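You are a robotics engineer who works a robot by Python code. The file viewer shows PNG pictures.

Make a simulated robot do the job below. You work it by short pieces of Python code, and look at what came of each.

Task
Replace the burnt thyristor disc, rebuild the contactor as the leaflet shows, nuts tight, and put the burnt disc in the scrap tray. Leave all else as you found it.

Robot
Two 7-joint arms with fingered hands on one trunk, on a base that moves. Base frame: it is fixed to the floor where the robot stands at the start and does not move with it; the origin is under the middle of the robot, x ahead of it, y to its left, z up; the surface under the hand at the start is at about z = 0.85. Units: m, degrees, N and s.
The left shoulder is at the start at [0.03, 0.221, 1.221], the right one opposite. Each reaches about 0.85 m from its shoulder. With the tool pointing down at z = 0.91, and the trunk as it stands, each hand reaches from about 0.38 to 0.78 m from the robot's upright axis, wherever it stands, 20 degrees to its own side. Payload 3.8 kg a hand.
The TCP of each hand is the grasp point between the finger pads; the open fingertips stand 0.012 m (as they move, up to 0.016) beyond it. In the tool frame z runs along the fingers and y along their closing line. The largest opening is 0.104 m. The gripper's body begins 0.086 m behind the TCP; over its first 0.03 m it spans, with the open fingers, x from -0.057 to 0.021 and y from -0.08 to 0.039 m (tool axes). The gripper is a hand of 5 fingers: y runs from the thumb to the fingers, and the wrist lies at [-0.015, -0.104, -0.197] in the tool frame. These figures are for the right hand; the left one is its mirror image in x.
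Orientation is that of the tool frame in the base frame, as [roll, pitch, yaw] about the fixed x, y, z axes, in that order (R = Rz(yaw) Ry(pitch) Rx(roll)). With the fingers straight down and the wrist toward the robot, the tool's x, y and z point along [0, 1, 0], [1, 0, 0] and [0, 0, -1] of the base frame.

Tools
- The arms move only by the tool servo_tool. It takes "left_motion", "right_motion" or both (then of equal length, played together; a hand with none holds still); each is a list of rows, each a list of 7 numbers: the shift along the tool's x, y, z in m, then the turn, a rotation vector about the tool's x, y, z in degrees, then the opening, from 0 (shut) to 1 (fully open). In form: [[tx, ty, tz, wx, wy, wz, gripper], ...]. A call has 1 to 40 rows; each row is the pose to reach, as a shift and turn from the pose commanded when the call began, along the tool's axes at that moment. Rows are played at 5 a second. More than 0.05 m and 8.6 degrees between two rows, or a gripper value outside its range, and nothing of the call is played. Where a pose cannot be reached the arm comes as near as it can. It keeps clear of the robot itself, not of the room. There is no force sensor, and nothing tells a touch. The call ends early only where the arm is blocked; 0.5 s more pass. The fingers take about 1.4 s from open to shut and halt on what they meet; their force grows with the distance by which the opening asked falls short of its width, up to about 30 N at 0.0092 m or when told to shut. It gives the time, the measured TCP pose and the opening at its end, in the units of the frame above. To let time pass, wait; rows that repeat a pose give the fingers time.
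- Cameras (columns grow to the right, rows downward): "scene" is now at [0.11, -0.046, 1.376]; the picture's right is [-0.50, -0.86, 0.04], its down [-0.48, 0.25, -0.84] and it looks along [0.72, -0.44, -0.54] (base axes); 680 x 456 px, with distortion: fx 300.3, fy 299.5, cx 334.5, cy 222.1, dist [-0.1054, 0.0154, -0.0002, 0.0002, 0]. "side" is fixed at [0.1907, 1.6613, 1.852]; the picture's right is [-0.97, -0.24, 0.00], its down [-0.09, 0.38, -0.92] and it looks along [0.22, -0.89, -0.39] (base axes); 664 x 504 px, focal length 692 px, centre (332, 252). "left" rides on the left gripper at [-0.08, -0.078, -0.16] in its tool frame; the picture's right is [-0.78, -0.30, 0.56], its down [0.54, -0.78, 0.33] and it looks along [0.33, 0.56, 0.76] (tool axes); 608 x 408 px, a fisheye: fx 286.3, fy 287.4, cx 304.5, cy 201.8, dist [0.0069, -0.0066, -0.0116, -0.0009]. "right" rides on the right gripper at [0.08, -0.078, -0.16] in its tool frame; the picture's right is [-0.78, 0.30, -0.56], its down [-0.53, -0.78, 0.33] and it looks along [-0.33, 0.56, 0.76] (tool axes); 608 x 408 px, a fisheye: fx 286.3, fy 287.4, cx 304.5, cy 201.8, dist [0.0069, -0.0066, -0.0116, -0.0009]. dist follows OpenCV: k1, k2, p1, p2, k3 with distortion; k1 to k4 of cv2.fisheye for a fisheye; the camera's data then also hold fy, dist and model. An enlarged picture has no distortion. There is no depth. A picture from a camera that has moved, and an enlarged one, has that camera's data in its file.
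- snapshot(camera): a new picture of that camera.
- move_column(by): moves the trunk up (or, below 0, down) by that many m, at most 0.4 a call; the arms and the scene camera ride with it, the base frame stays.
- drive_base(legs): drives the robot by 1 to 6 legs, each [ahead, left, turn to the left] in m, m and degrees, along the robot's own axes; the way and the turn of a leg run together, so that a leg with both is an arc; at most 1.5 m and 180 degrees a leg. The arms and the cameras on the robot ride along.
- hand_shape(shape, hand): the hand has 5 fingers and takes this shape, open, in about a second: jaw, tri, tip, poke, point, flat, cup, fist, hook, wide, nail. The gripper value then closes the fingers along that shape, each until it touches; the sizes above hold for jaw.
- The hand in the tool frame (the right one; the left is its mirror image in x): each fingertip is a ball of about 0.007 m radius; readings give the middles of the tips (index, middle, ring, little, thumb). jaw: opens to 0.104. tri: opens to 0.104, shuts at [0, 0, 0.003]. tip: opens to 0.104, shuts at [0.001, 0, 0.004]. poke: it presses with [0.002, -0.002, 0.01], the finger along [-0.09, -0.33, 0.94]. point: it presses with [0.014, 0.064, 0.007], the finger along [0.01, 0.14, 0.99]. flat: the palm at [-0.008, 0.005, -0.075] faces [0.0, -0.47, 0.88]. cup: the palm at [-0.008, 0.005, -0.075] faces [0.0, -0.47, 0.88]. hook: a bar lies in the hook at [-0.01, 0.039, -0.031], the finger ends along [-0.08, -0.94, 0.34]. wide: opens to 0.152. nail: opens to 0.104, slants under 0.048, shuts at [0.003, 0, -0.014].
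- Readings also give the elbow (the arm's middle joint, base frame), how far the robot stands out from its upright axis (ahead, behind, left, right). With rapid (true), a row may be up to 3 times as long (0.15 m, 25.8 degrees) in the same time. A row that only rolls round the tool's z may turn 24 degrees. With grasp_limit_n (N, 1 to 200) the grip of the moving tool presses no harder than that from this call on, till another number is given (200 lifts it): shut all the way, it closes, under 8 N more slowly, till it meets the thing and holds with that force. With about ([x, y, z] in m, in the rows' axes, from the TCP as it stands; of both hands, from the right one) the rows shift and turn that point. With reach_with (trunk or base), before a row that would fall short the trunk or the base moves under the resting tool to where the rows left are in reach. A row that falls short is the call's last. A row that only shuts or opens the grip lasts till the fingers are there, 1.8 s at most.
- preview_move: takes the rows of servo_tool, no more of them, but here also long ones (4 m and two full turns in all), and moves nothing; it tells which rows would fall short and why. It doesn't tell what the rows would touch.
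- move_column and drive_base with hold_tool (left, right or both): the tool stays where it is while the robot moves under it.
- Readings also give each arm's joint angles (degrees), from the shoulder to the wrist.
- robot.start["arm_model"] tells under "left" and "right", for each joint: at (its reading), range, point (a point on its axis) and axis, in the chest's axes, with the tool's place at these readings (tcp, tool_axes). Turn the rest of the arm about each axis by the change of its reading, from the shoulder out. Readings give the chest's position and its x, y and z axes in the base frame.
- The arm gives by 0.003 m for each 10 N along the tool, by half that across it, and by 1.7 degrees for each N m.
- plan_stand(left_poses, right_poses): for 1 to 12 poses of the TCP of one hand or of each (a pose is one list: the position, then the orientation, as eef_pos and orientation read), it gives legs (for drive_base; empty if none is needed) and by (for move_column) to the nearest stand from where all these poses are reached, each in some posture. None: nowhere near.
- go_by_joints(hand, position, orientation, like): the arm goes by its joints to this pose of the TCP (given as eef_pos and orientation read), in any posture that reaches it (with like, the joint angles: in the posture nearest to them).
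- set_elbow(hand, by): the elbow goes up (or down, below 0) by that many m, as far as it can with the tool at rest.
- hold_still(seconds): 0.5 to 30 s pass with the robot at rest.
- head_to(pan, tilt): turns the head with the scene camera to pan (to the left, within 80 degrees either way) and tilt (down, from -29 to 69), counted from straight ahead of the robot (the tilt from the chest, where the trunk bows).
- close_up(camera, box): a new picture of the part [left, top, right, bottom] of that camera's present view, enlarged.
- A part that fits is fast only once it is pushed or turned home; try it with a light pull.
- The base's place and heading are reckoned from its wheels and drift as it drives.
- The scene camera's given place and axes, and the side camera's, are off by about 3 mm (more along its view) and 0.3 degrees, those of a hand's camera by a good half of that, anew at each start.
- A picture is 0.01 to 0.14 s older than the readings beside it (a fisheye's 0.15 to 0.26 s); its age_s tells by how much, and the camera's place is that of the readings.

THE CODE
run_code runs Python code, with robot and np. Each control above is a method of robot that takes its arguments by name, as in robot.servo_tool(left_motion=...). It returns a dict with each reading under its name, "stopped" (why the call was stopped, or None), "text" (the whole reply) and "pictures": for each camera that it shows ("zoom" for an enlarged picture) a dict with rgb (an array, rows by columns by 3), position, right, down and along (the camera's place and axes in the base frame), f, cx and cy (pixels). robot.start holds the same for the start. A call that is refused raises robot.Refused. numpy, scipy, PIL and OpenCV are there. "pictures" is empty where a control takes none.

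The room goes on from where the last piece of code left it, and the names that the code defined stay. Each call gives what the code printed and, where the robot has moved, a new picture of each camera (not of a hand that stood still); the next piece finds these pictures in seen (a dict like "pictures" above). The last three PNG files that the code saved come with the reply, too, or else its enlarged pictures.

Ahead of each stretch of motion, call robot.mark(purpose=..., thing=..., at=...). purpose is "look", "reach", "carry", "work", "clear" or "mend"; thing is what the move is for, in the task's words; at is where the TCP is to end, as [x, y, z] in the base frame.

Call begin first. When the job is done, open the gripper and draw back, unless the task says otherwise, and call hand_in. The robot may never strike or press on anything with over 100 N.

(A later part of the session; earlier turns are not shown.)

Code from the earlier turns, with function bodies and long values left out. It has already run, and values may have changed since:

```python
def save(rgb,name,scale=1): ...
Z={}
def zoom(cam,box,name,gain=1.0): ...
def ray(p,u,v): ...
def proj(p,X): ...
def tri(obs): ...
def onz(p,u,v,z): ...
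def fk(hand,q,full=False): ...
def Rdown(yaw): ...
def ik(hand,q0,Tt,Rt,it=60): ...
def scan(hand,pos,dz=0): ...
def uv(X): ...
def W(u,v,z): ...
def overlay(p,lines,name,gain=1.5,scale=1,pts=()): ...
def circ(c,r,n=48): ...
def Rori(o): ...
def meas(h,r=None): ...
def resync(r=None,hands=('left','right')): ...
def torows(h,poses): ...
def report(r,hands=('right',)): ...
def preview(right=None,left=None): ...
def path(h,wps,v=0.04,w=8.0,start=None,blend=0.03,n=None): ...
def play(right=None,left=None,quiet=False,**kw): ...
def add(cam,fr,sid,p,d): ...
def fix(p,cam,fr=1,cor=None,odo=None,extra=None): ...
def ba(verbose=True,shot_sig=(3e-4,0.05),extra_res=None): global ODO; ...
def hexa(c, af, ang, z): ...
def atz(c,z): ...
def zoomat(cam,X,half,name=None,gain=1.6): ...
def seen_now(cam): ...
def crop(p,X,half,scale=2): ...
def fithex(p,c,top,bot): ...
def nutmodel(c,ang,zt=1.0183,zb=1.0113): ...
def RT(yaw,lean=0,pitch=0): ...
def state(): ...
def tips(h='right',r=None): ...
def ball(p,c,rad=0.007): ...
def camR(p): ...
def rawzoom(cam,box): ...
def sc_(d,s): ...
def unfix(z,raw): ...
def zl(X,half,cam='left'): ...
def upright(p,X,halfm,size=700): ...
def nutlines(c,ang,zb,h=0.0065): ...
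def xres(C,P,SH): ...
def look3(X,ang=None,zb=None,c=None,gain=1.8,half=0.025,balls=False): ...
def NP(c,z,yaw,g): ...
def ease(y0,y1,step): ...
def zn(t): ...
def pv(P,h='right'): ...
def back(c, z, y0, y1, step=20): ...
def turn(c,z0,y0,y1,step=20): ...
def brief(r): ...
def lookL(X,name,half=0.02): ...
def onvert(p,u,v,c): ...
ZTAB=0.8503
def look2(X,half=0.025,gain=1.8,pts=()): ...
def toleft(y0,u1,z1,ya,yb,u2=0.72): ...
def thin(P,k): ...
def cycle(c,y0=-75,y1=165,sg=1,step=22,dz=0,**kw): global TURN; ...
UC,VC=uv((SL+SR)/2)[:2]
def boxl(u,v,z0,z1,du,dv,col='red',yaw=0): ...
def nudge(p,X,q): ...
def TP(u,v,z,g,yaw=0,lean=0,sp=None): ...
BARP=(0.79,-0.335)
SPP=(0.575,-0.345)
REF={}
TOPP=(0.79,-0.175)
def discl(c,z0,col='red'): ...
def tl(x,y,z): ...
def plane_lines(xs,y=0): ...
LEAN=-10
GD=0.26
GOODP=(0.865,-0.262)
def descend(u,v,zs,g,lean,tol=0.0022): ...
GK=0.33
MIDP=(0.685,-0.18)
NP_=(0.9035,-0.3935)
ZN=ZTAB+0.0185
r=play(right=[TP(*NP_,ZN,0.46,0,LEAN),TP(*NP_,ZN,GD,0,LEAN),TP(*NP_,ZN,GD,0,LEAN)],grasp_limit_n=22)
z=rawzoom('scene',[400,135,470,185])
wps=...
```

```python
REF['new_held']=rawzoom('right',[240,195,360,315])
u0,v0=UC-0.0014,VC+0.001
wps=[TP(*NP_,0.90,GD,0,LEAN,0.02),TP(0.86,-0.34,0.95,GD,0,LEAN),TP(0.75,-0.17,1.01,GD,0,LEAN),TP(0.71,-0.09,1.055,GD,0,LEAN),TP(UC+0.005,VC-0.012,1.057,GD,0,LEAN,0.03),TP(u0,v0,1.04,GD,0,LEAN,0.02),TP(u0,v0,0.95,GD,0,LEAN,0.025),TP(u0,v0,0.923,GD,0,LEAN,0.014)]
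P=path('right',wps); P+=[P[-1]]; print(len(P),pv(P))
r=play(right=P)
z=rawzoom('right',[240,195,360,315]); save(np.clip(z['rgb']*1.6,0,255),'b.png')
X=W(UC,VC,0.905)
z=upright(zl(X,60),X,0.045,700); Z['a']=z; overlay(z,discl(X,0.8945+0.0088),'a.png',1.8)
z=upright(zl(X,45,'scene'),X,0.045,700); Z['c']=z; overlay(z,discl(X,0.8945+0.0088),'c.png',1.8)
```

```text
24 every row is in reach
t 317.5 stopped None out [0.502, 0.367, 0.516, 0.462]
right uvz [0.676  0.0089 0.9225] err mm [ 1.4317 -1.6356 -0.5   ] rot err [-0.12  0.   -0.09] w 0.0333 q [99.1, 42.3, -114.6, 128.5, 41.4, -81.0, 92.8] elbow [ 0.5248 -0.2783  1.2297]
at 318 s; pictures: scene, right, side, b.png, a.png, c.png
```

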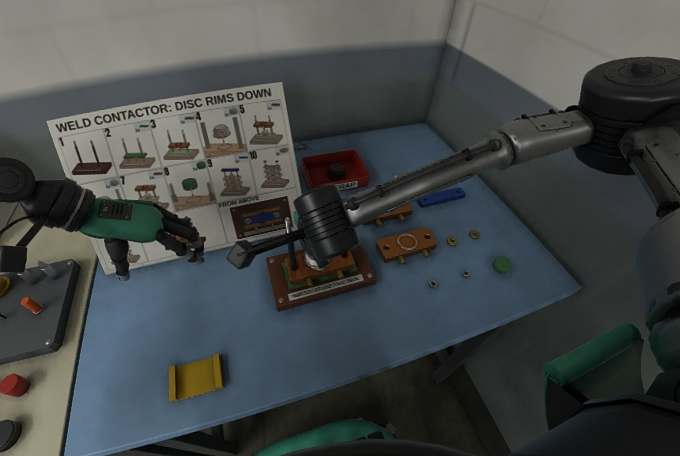

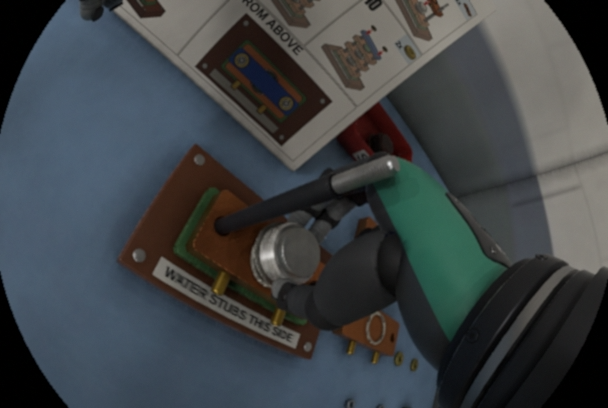

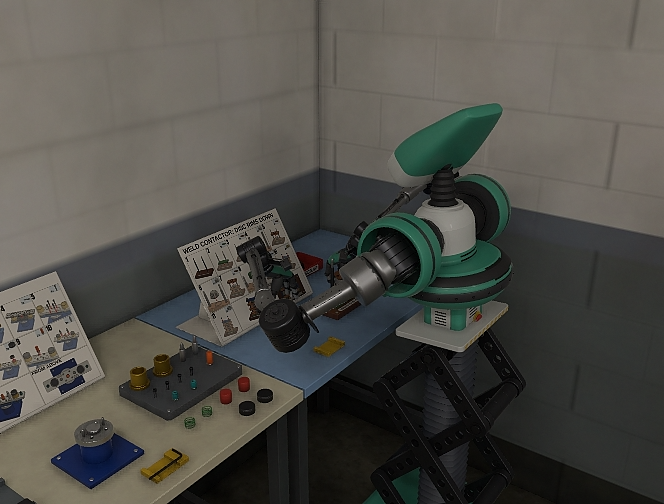

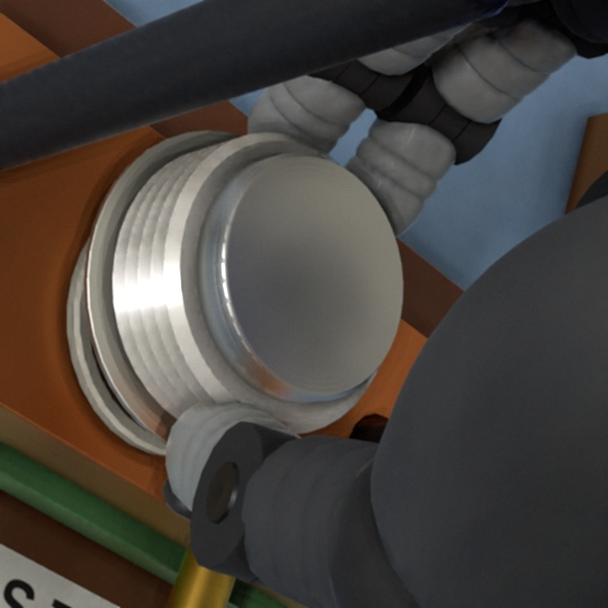

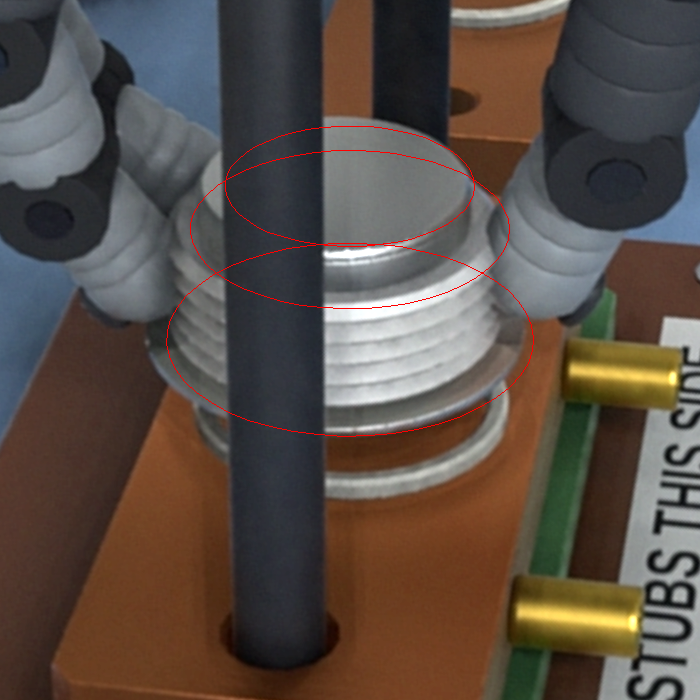

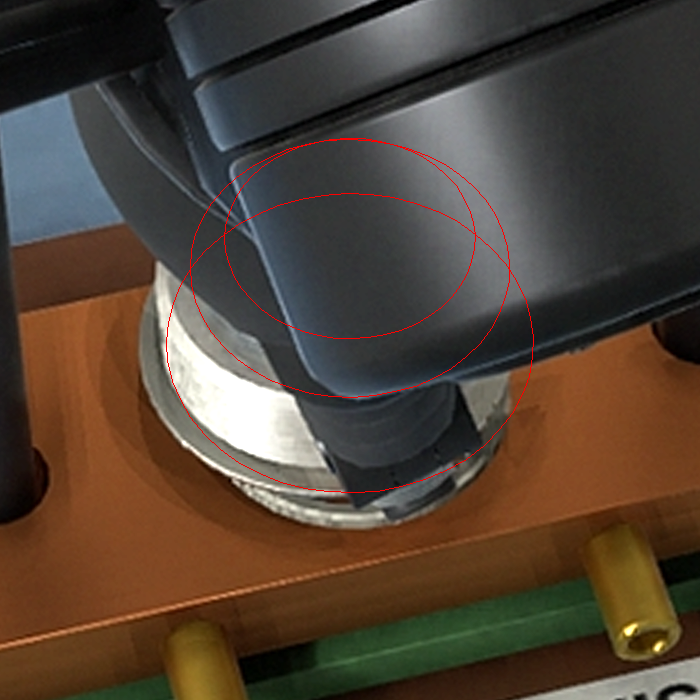

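```python
def hdir(p):
    r_=np.array(p['right']); return uv(W(0,0,0)+r_)[:2]-uv(W(0,0,0))[:2]
print(hdir(Z['a']),hdir(Z['c']),uv(Z['a']['position']),uv(Z['c']['position']))
A=np.array([hdir(Z['a']),hdir(Z['c'])]); 
for oc in (-20,-24):
    print(np.linalg.solve(A,np.array([-15,oc])/7.78))
X=W(UC,VC,0.899)
z=upright(zl(X,32,'scene'),X,0.032,900); Z['c']=z; overlay(z,[(circ(atz(X,0.8945),0.0205),'lime'),(circ(atz(X,0.8975),0.0205),'lime')],'c.png',1.8)
z=upright(zl(X,45),X,0.032,900); Z['a']=z; overlay(z,[(circ(atz(X,0.8945),0.0205),'lime'),(circ(atz(X,0.8975),0.0205),'lime')],'a.png',1.8)
z=zoomat('right',X,60); Z['b']=z; overlay(z,[(circ(atz(X,0.8945),0.0205),'lime'),(circ(atz(X,0.8975),0.0205),'lime'),(circ(atz(X,0.9075),0.0242),'red'),(circ(atz(X,0.9295),0.016),'red')],'b.png',1.6,scale=1.5)
```

```text
[-0.9847 -0.1743] [-0.2654 -0.9641] [0.6176 0.3392 1.1139] [0.3716 0.0933 1.3517]
[1.5622 2.2362]
[1.463  2.7968]
at 318 s; pictures: c.png, a.png, b.png
```

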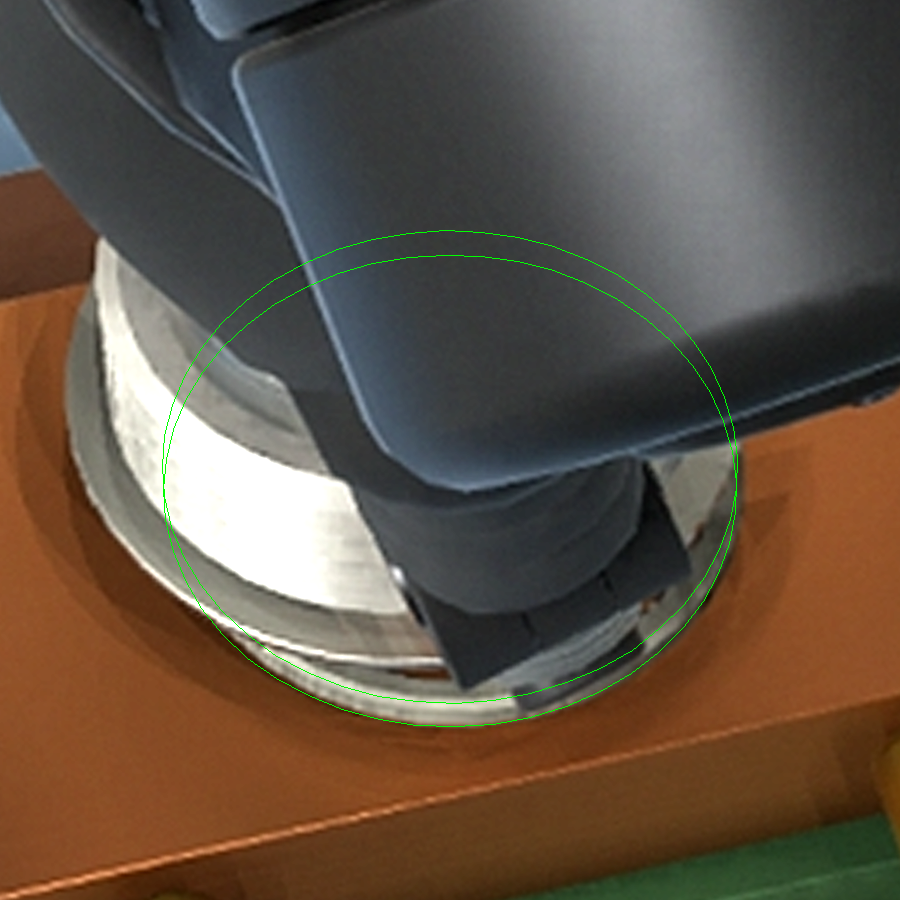

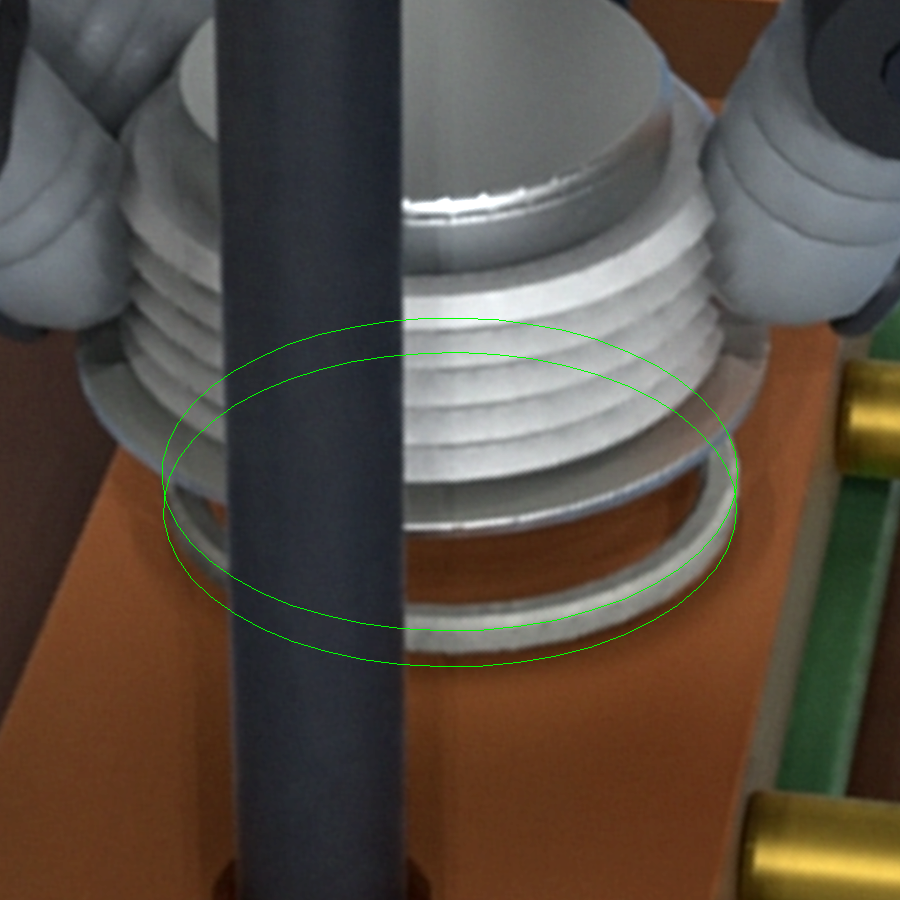

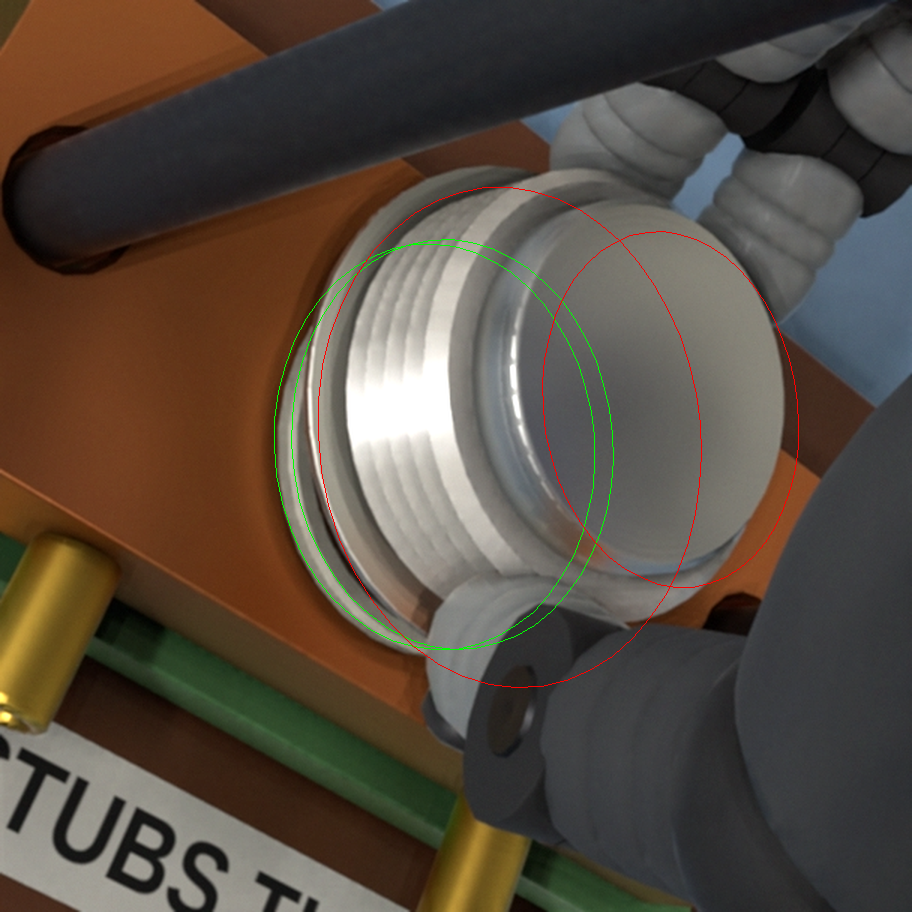

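```python
u0-=0.0015; v0-=0.0029
r=play(right=[TP(u0,v0,0.9215,GD,0,LEAN),TP(u0,v0,0.9195,GD,0,LEAN),TP(u0,v0,0.9195,GD,0,LEAN)])
def lookring(zr,zd,half=0.032):
    X=W(UC,VC,zr+0.0045); ring=[(circ(atz(X,zr),0.0205),'lime'),(circ(atz(X,zr+0.003),0.0205),'lime')]
    z=upright(zl(X,32,'scene'),X,half,800); Z['c']=z; overlay(z,ring,'c.png',1.8)
    z=upright(zl(X,48),X,half,800); Z['a']=z; overlay(z,ring,'a.png',1.8)
    z=zoomat('right',X,60); Z['b']=z; overlay(z,ring+[(circ(atz(X,zd+0.004),0.0242),'red'),(circ(atz(X,zd+0.026),0.016),'red')],'b.png',1.6,scale=1.3)
lookring(0.8945,0.9)
```

```text
t 318.2 stopped None out [0.501, 0.367, 0.516, 0.464]
right uvz [0.6731 0.0076 0.9191] err mm [ 0.1192 -0.0433 -0.4   ] rot err [-0.12  0.1  -0.09] w 0.0333 q [98.9, 42.8, -114.9, 128.8, 40.8, -80.8, 92.9] elbow [ 0.5222 -0.2768  1.2311]
at 318 s; pictures: scene, side, c.png, a.png, b.png
```

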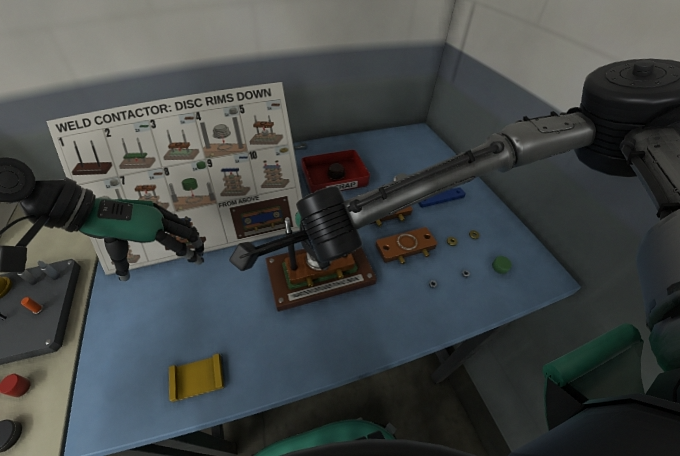

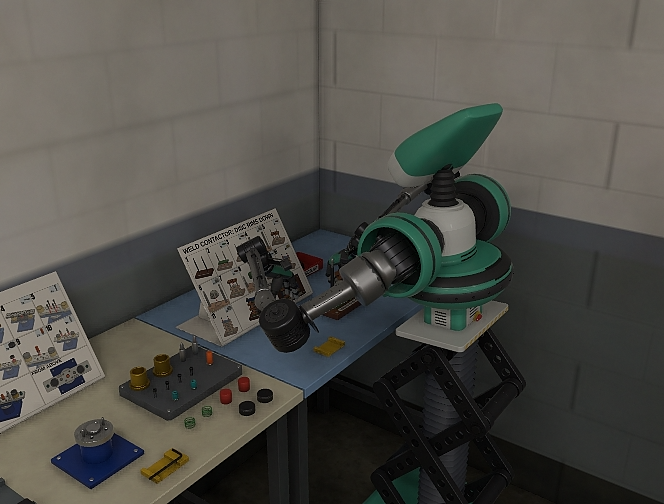

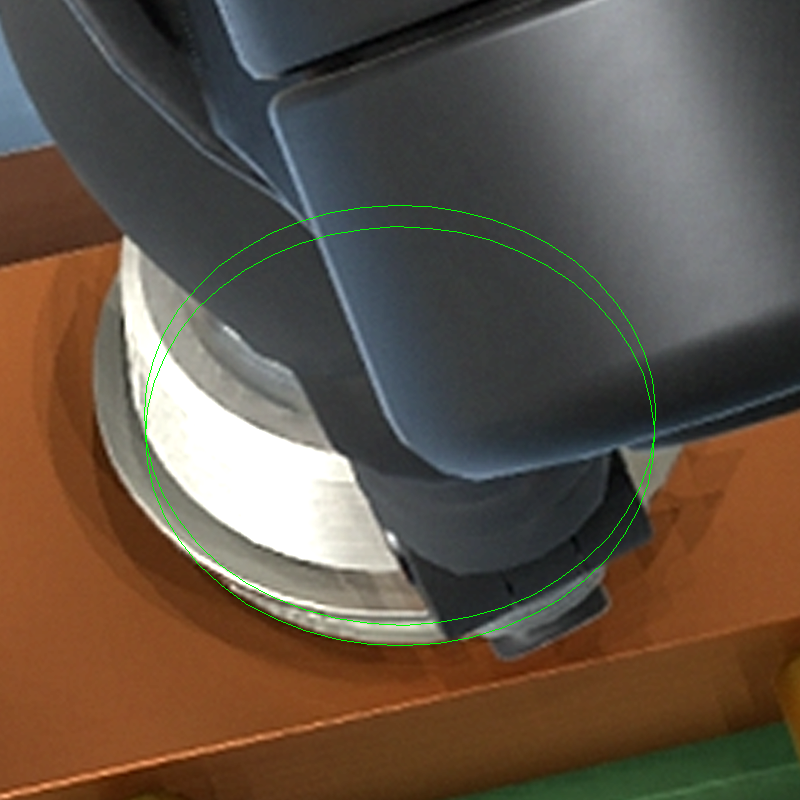

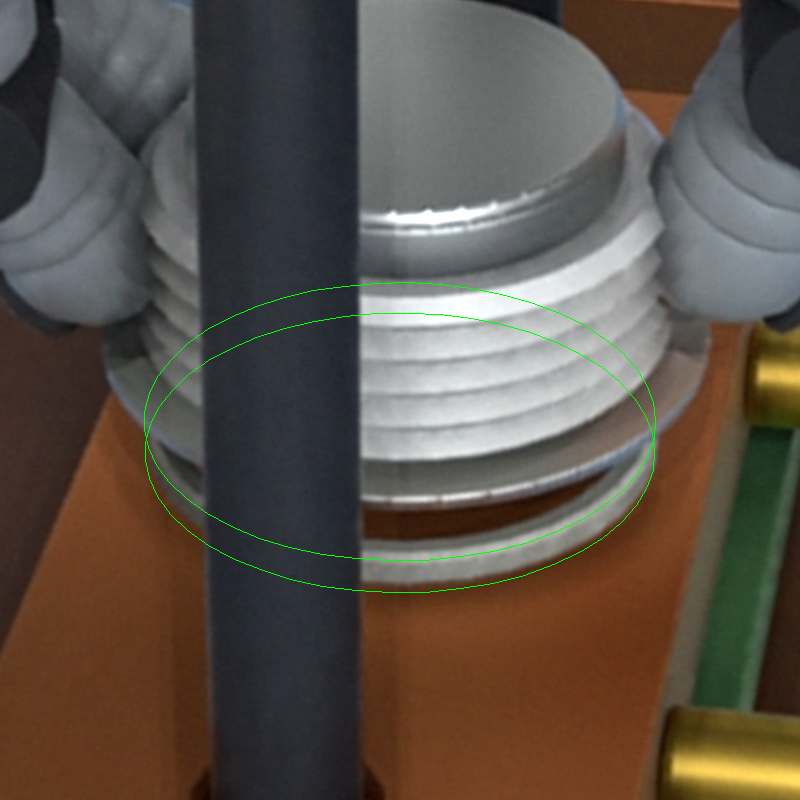

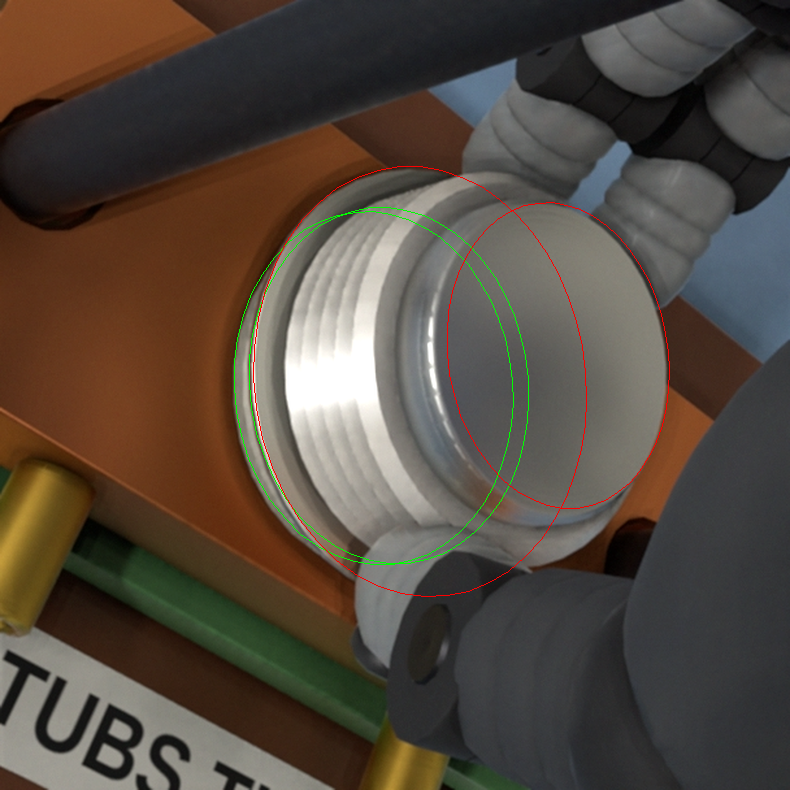

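```python
u0+=0.0003; v0-=0.0003
r=play(right=[TP(u0,v0,0.917,GD,0,LEAN),TP(u0,v0,0.9145,GD,0,LEAN),TP(u0,v0,0.9133,GD,0,LEAN),TP(u0,v0,0.9133,GD,0,LEAN)])
lookring(0.8945,0.8945)
```

```text
t 319.6 stopped None out [0.501, 0.367, 0.516, 0.464]
right uvz [0.6756 0.007  0.9126] err mm [ 2.2472 -0.3388 -0.7   ] rot err [-0.12  0.1  -0.09] w 0.0333 q [98.0, 42.7, -115.4, 128.3, 39.7, -80.5, 93.3] elbow [ 0.5227 -0.2801  1.2271]
at 320 s; pictures: scene, right, side, c.png, a.png, b.png
```

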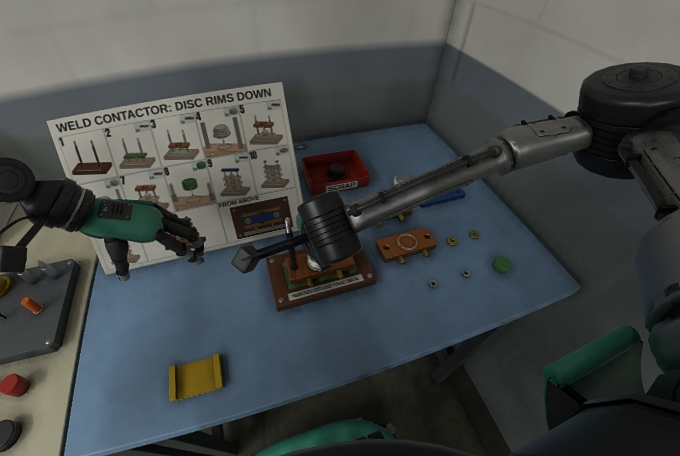

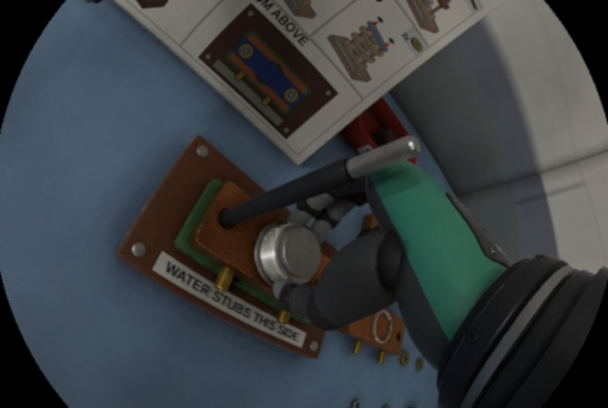

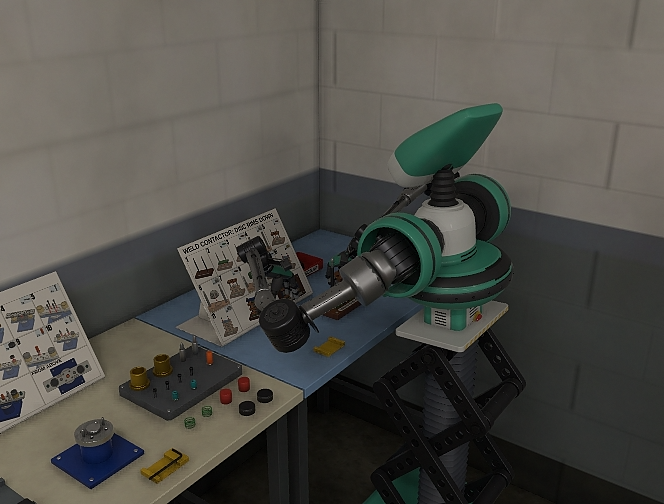

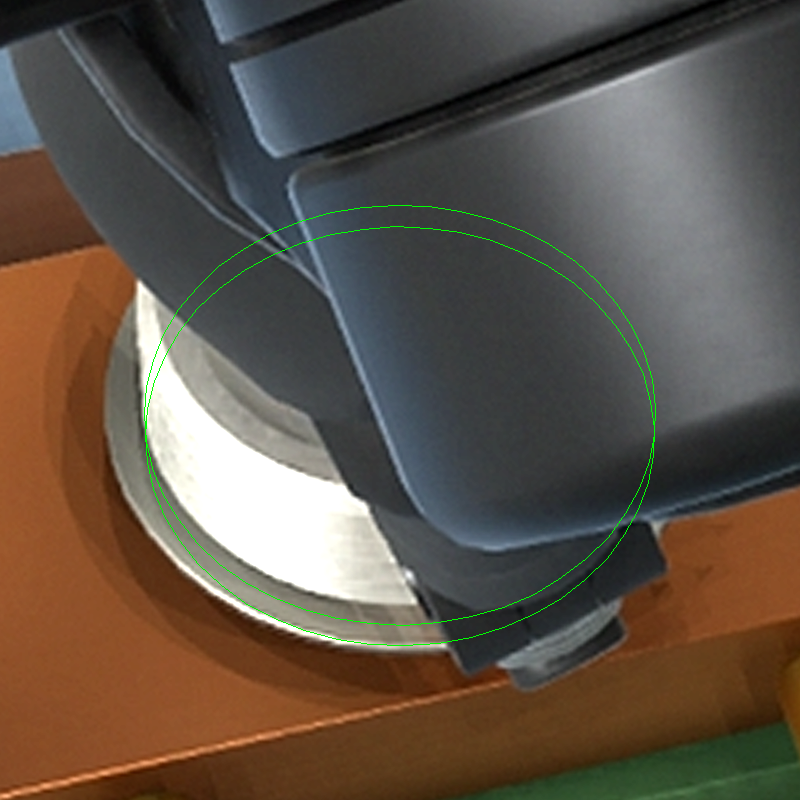

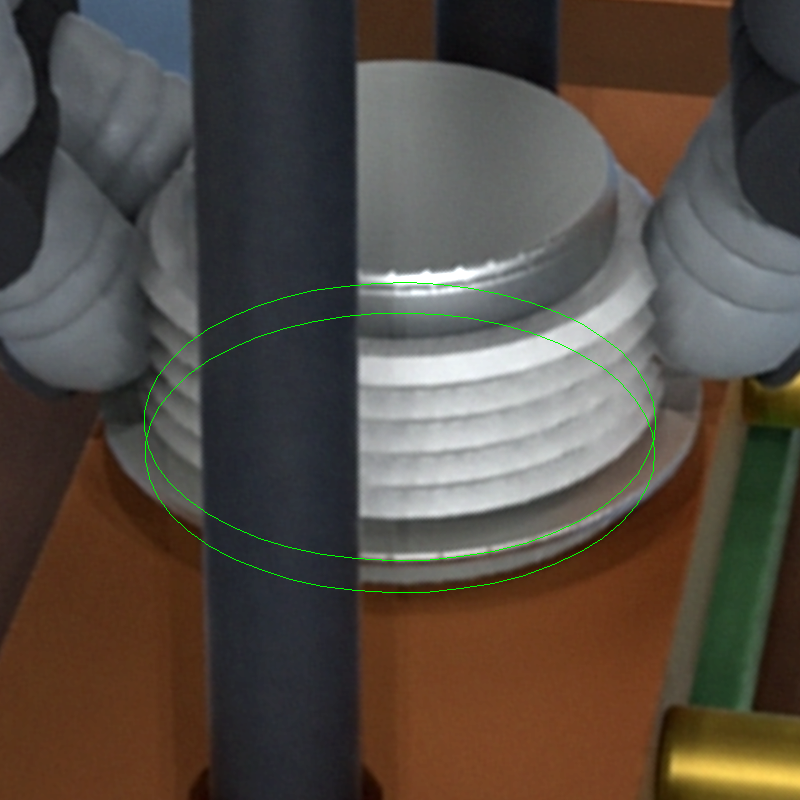

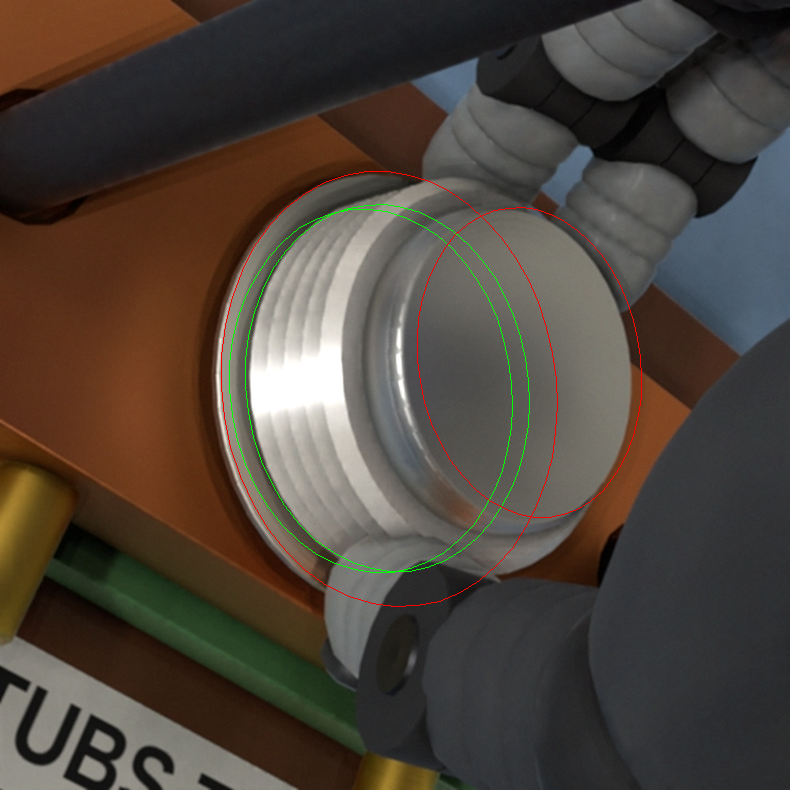

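```python
X=W(*MIDP,0.866)
def blockl(u,v,z0,yaw=0,col='red'):
    L=boxl(u,v,z0,z0+0.016,0.05,0.122,col,yaw); c,s=np.cos(np.radians(yaw)),np.sin(np.radians(yaw))
    L+=[(circ(W(u-s*b,v+c*b,z0+0.016),0.0063),col) for b in (0.048,-0.048)]+[(circ(W(u,v,z0+0.019),0.0205),col)]
    return L
z=zl(X,45,'scene'); Z['c']=z; overlay(z,blockl(MIDP[0]+0.002,MIDP[1]-0.001,ZTAB),'c.png',1.8,scale=1.5)
z=zl(X,45); Z['a']=z; overlay(z,blockl(MIDP[0]+0.002,MIDP[1]-0.001,ZTAB),'a.png',1.8,scale=1.5)
save(np.clip(REF['mid_seat']['rgb']*1.6,0,255) if isinstance(REF['mid_seat'],dict) else np.clip(REF['mid_seat']*1.6,0,255),'b.png')
```

```text
at 320 s; pictures: c.png, a.png, b.png
```

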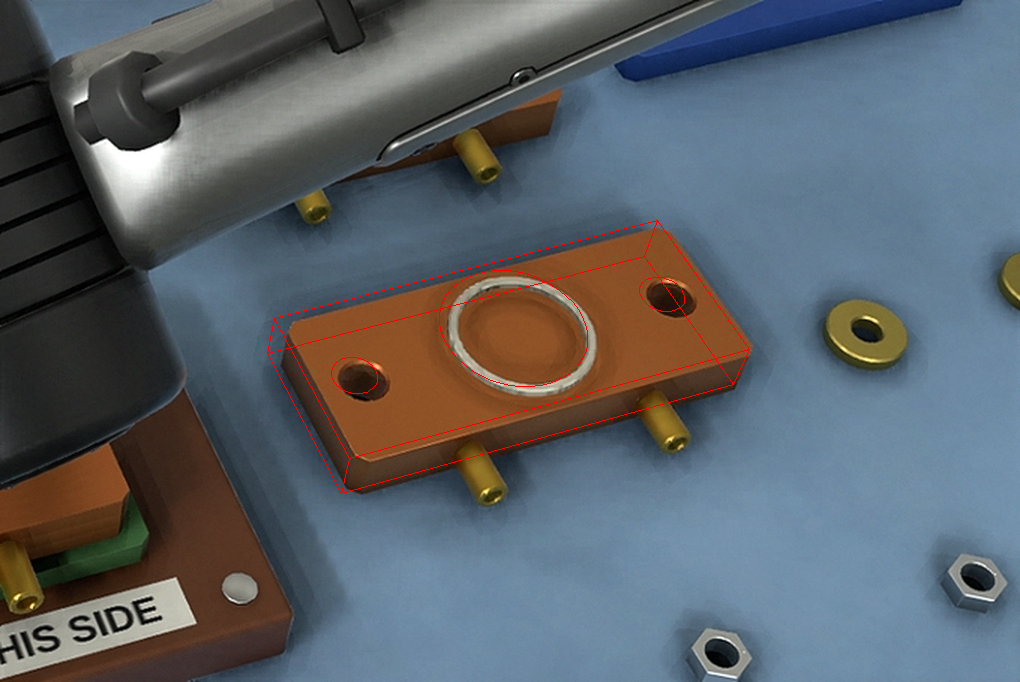

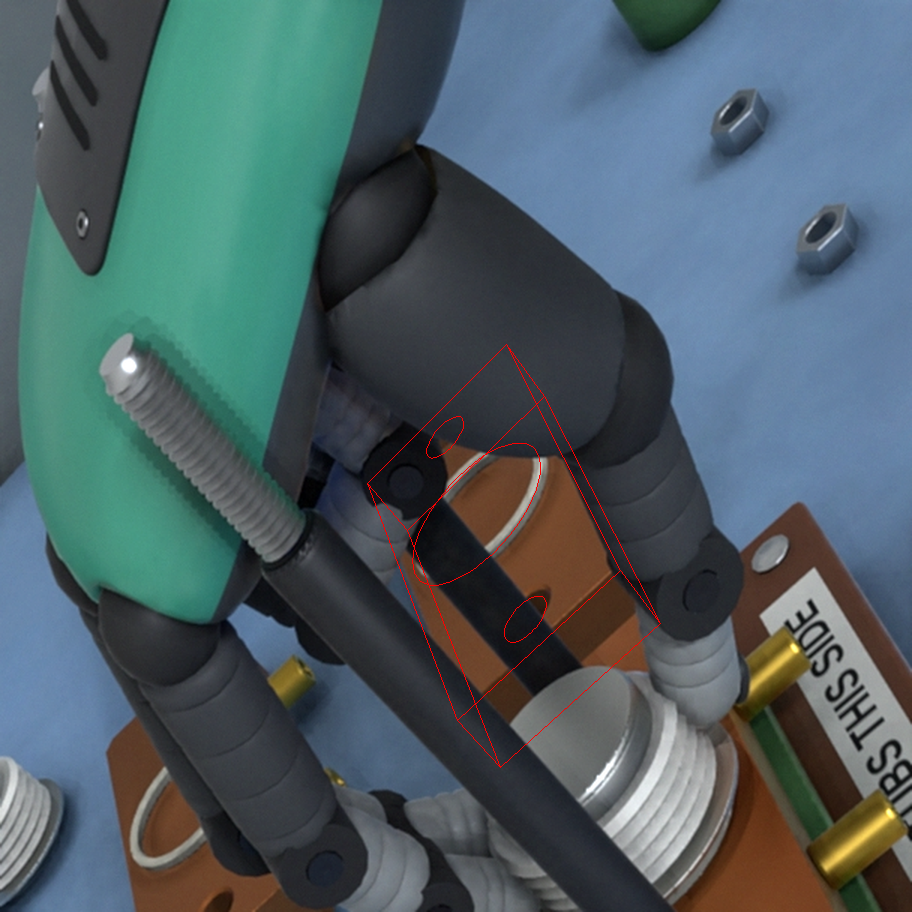

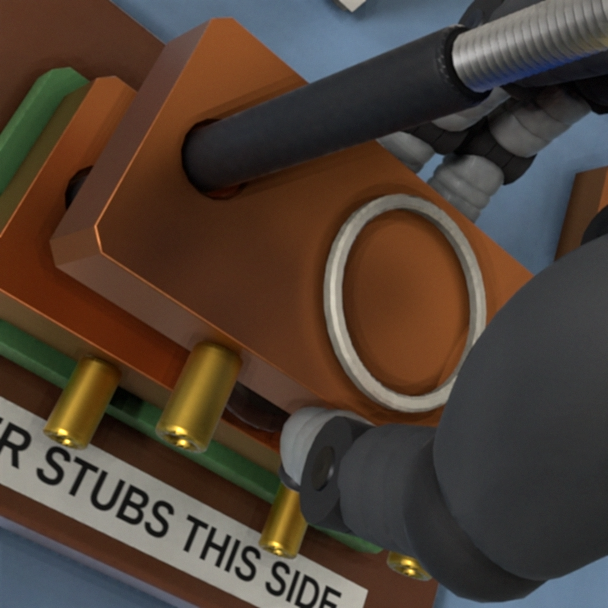

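```python
robot.mark(purpose='clear',thing='new thyristor disc',at=[float(x) for x in W(u0,v0,1.04)])
P=[TP(u0,v0,0.9133,0.42,0,LEAN),TP(u0,v0,0.9133,0.56,0,LEAN)]
P+=path('right',[TP(u0+0.001,v0+0.002,0.94,0.56,0,LEAN,0.02),TP(u0+0.002,v0+0.002,1.035,0.56,0,LEAN,0.035)],start=P[-1])
r=play(right=P,quiet=True)
robot.mark(purpose='reach',thing='middle copper block',at=[float(x) for x in W(0.6842,-0.182,0.864)])
wps=[TP(0.69,-0.02,1.05,0.6,0,LEAN,0.03),TP(0.71,-0.10,1.045,0.65,0,LEAN),TP(0.71,-0.17,0.96,0.68,0,LEAN),TP(0.6842,-0.182,0.91,0.68,0,LEAN),TP(0.6842,-0.182,0.884,0.68,0,LEAN,0.02)]
P=path('right',wps); P+=[P[-1]]; print(len(P),pv(P))
r=play(right=P)
z=zoomat('right',W(*MIDP,0.866),130); Z['b']=z; overlay(z,blockl(0.6855,-0.1828,ZTAB),'b.png',1.6,scale=1.4)
X=W(UC,VC,0.905)
z=upright(zl(X,60),X,0.045,700); Z['a']=z; overlay(z,discl(X,0.8945),'a.png',1.8)
z=upright(zl(X,45,'scene'),X,0.045,700); Z['c']=z; overlay(z,discl(X,0.8945),'c.png',1.8)
```

```text
11 every row is in reach
t 325.1 stopped None out [0.501, 0.367, 0.515, 0.573]
right uvz [ 0.683  -0.1815  0.8828] err mm [-1.2155  0.4963 -1.2   ] rot err [-0.05 -0.1  -0.28] w 0.0693 q [91.8, 79.1, -115.9, 127.4, 30.4, -57.6, 67.8] elbow [ 0.3687 -0.3829  1.2087]
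at 325 s; pictures: scene, right, side, b.png, a.png, c.png
```

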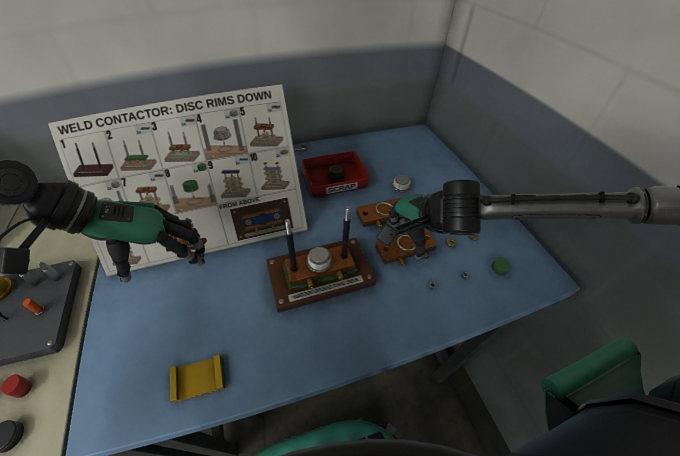

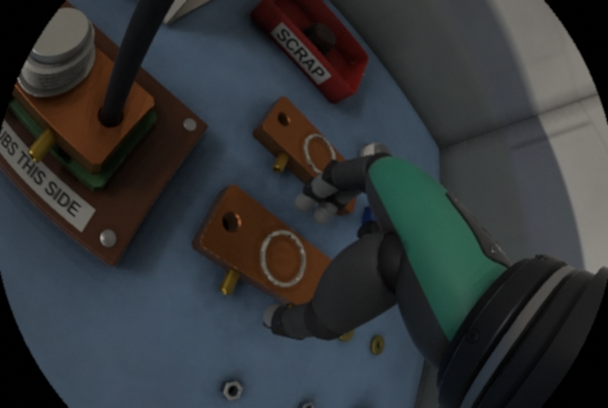

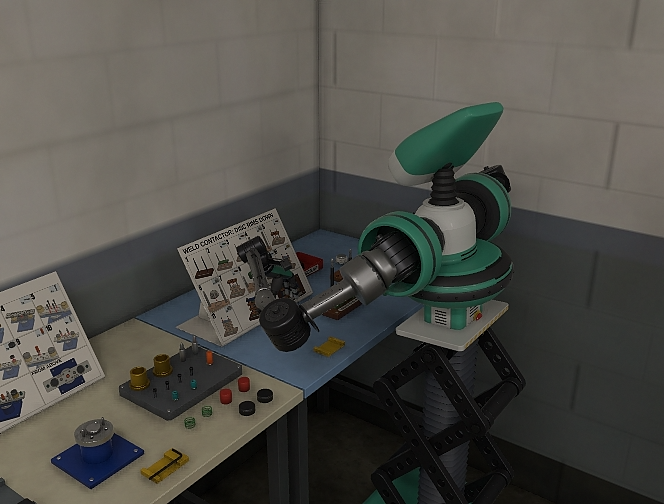

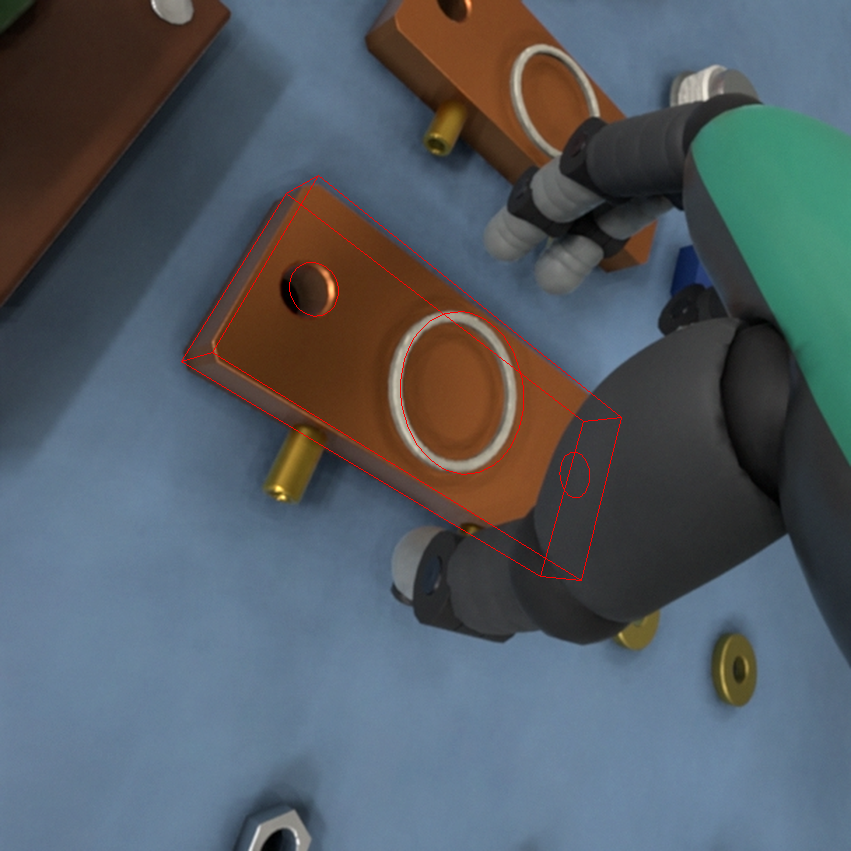

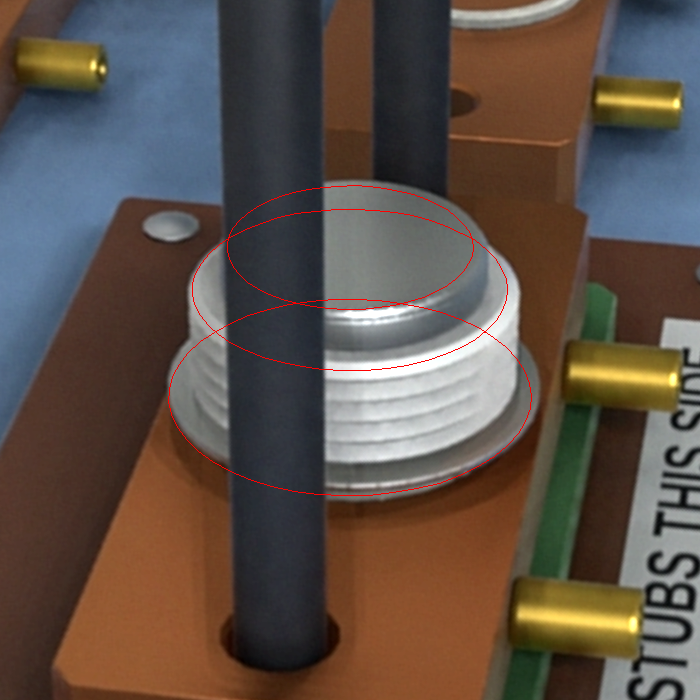

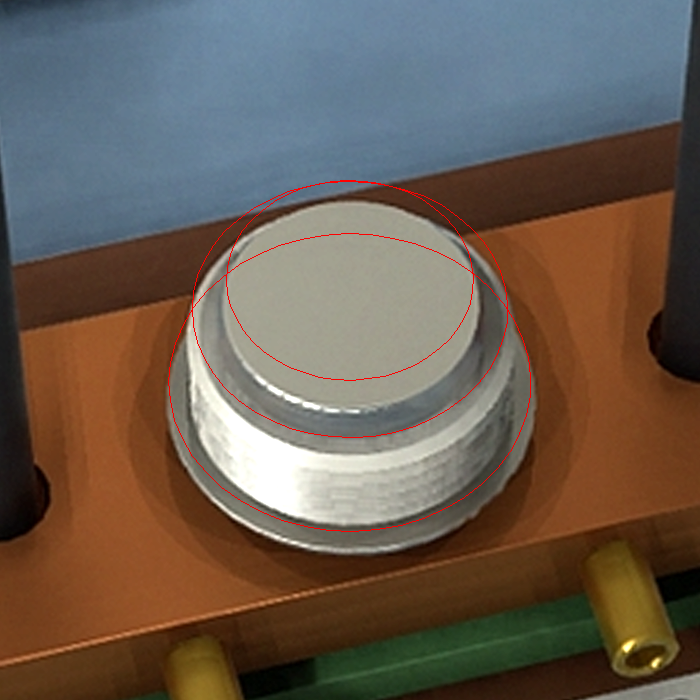

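```python
um,vm=0.6845,-0.1812
r=play(right=[TP(um,vm,0.875,0.66,0,LEAN),TP(um,vm,0.867,0.64,0,LEAN),TP(um,vm,0.864,0.62,0,LEAN)])
robot.mark(purpose='carry',thing='middle copper block',at=[float(x) for x in W(UC-0.002,VC+0.001,0.935)])
r=play(right=[TP(um,vm,0.864,0.5,0,LEAN),TP(um,vm,0.864,GK,0,LEAN),TP(um,vm,0.864,GK,0,LEAN)],grasp_limit_n=200)
print(r['right_fingertips'])
z=rawzoom('right',[200,170,360,330]); save(np.clip(z['rgb']*1.6,0,255),'a.png')
save(np.clip(REF['mid_free']['rgb']*1.6,0,255) if isinstance(REF['mid_free'],dict) else np.clip(REF['mid_free']*1.6,0,255),'b.png')
lookL(W(um,vm,0.866),'c',0.05)
```

```text
t 326.2 stopped None out [0.501, 0.367, 0.516, 0.572]
right uvz [ 0.6842 -0.1823  0.8633] err mm [-0.309  -1.0939 -0.7   ] rot err [-0.22  0.1  -0.09] w 0.0635 q [95.4, 77.1, -122.5, 125.9, 27.7, -55.6, 71.5] elbow [ 0.3814 -0.3798  1.2046]
t 328.1 stopped None out [0.501, 0.367, 0.516, 0.572]
right uvz [ 0.6842 -0.1824  0.8635] err mm [-0.2698 -1.1859 -0.5   ] rot err [-0.32  0.1  -0.09] w 0.0397 q [95.4, 77.2, -122.4, 126.0, 27.6, -55.6, 71.5] elbow [ 0.379  -0.3793  1.2079]
[[0.0093, 0.0307, 0.0044], [-0.0079, 0.0313, 0.0041], [-0.0249, -0.0059, -0.063], [-0.0363, -0.0069, -0.0698], [0.0004, -0.0282, 0.0031]]
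at 328 s; pictures: scene, right, side, a.png, b.png, c.png
```

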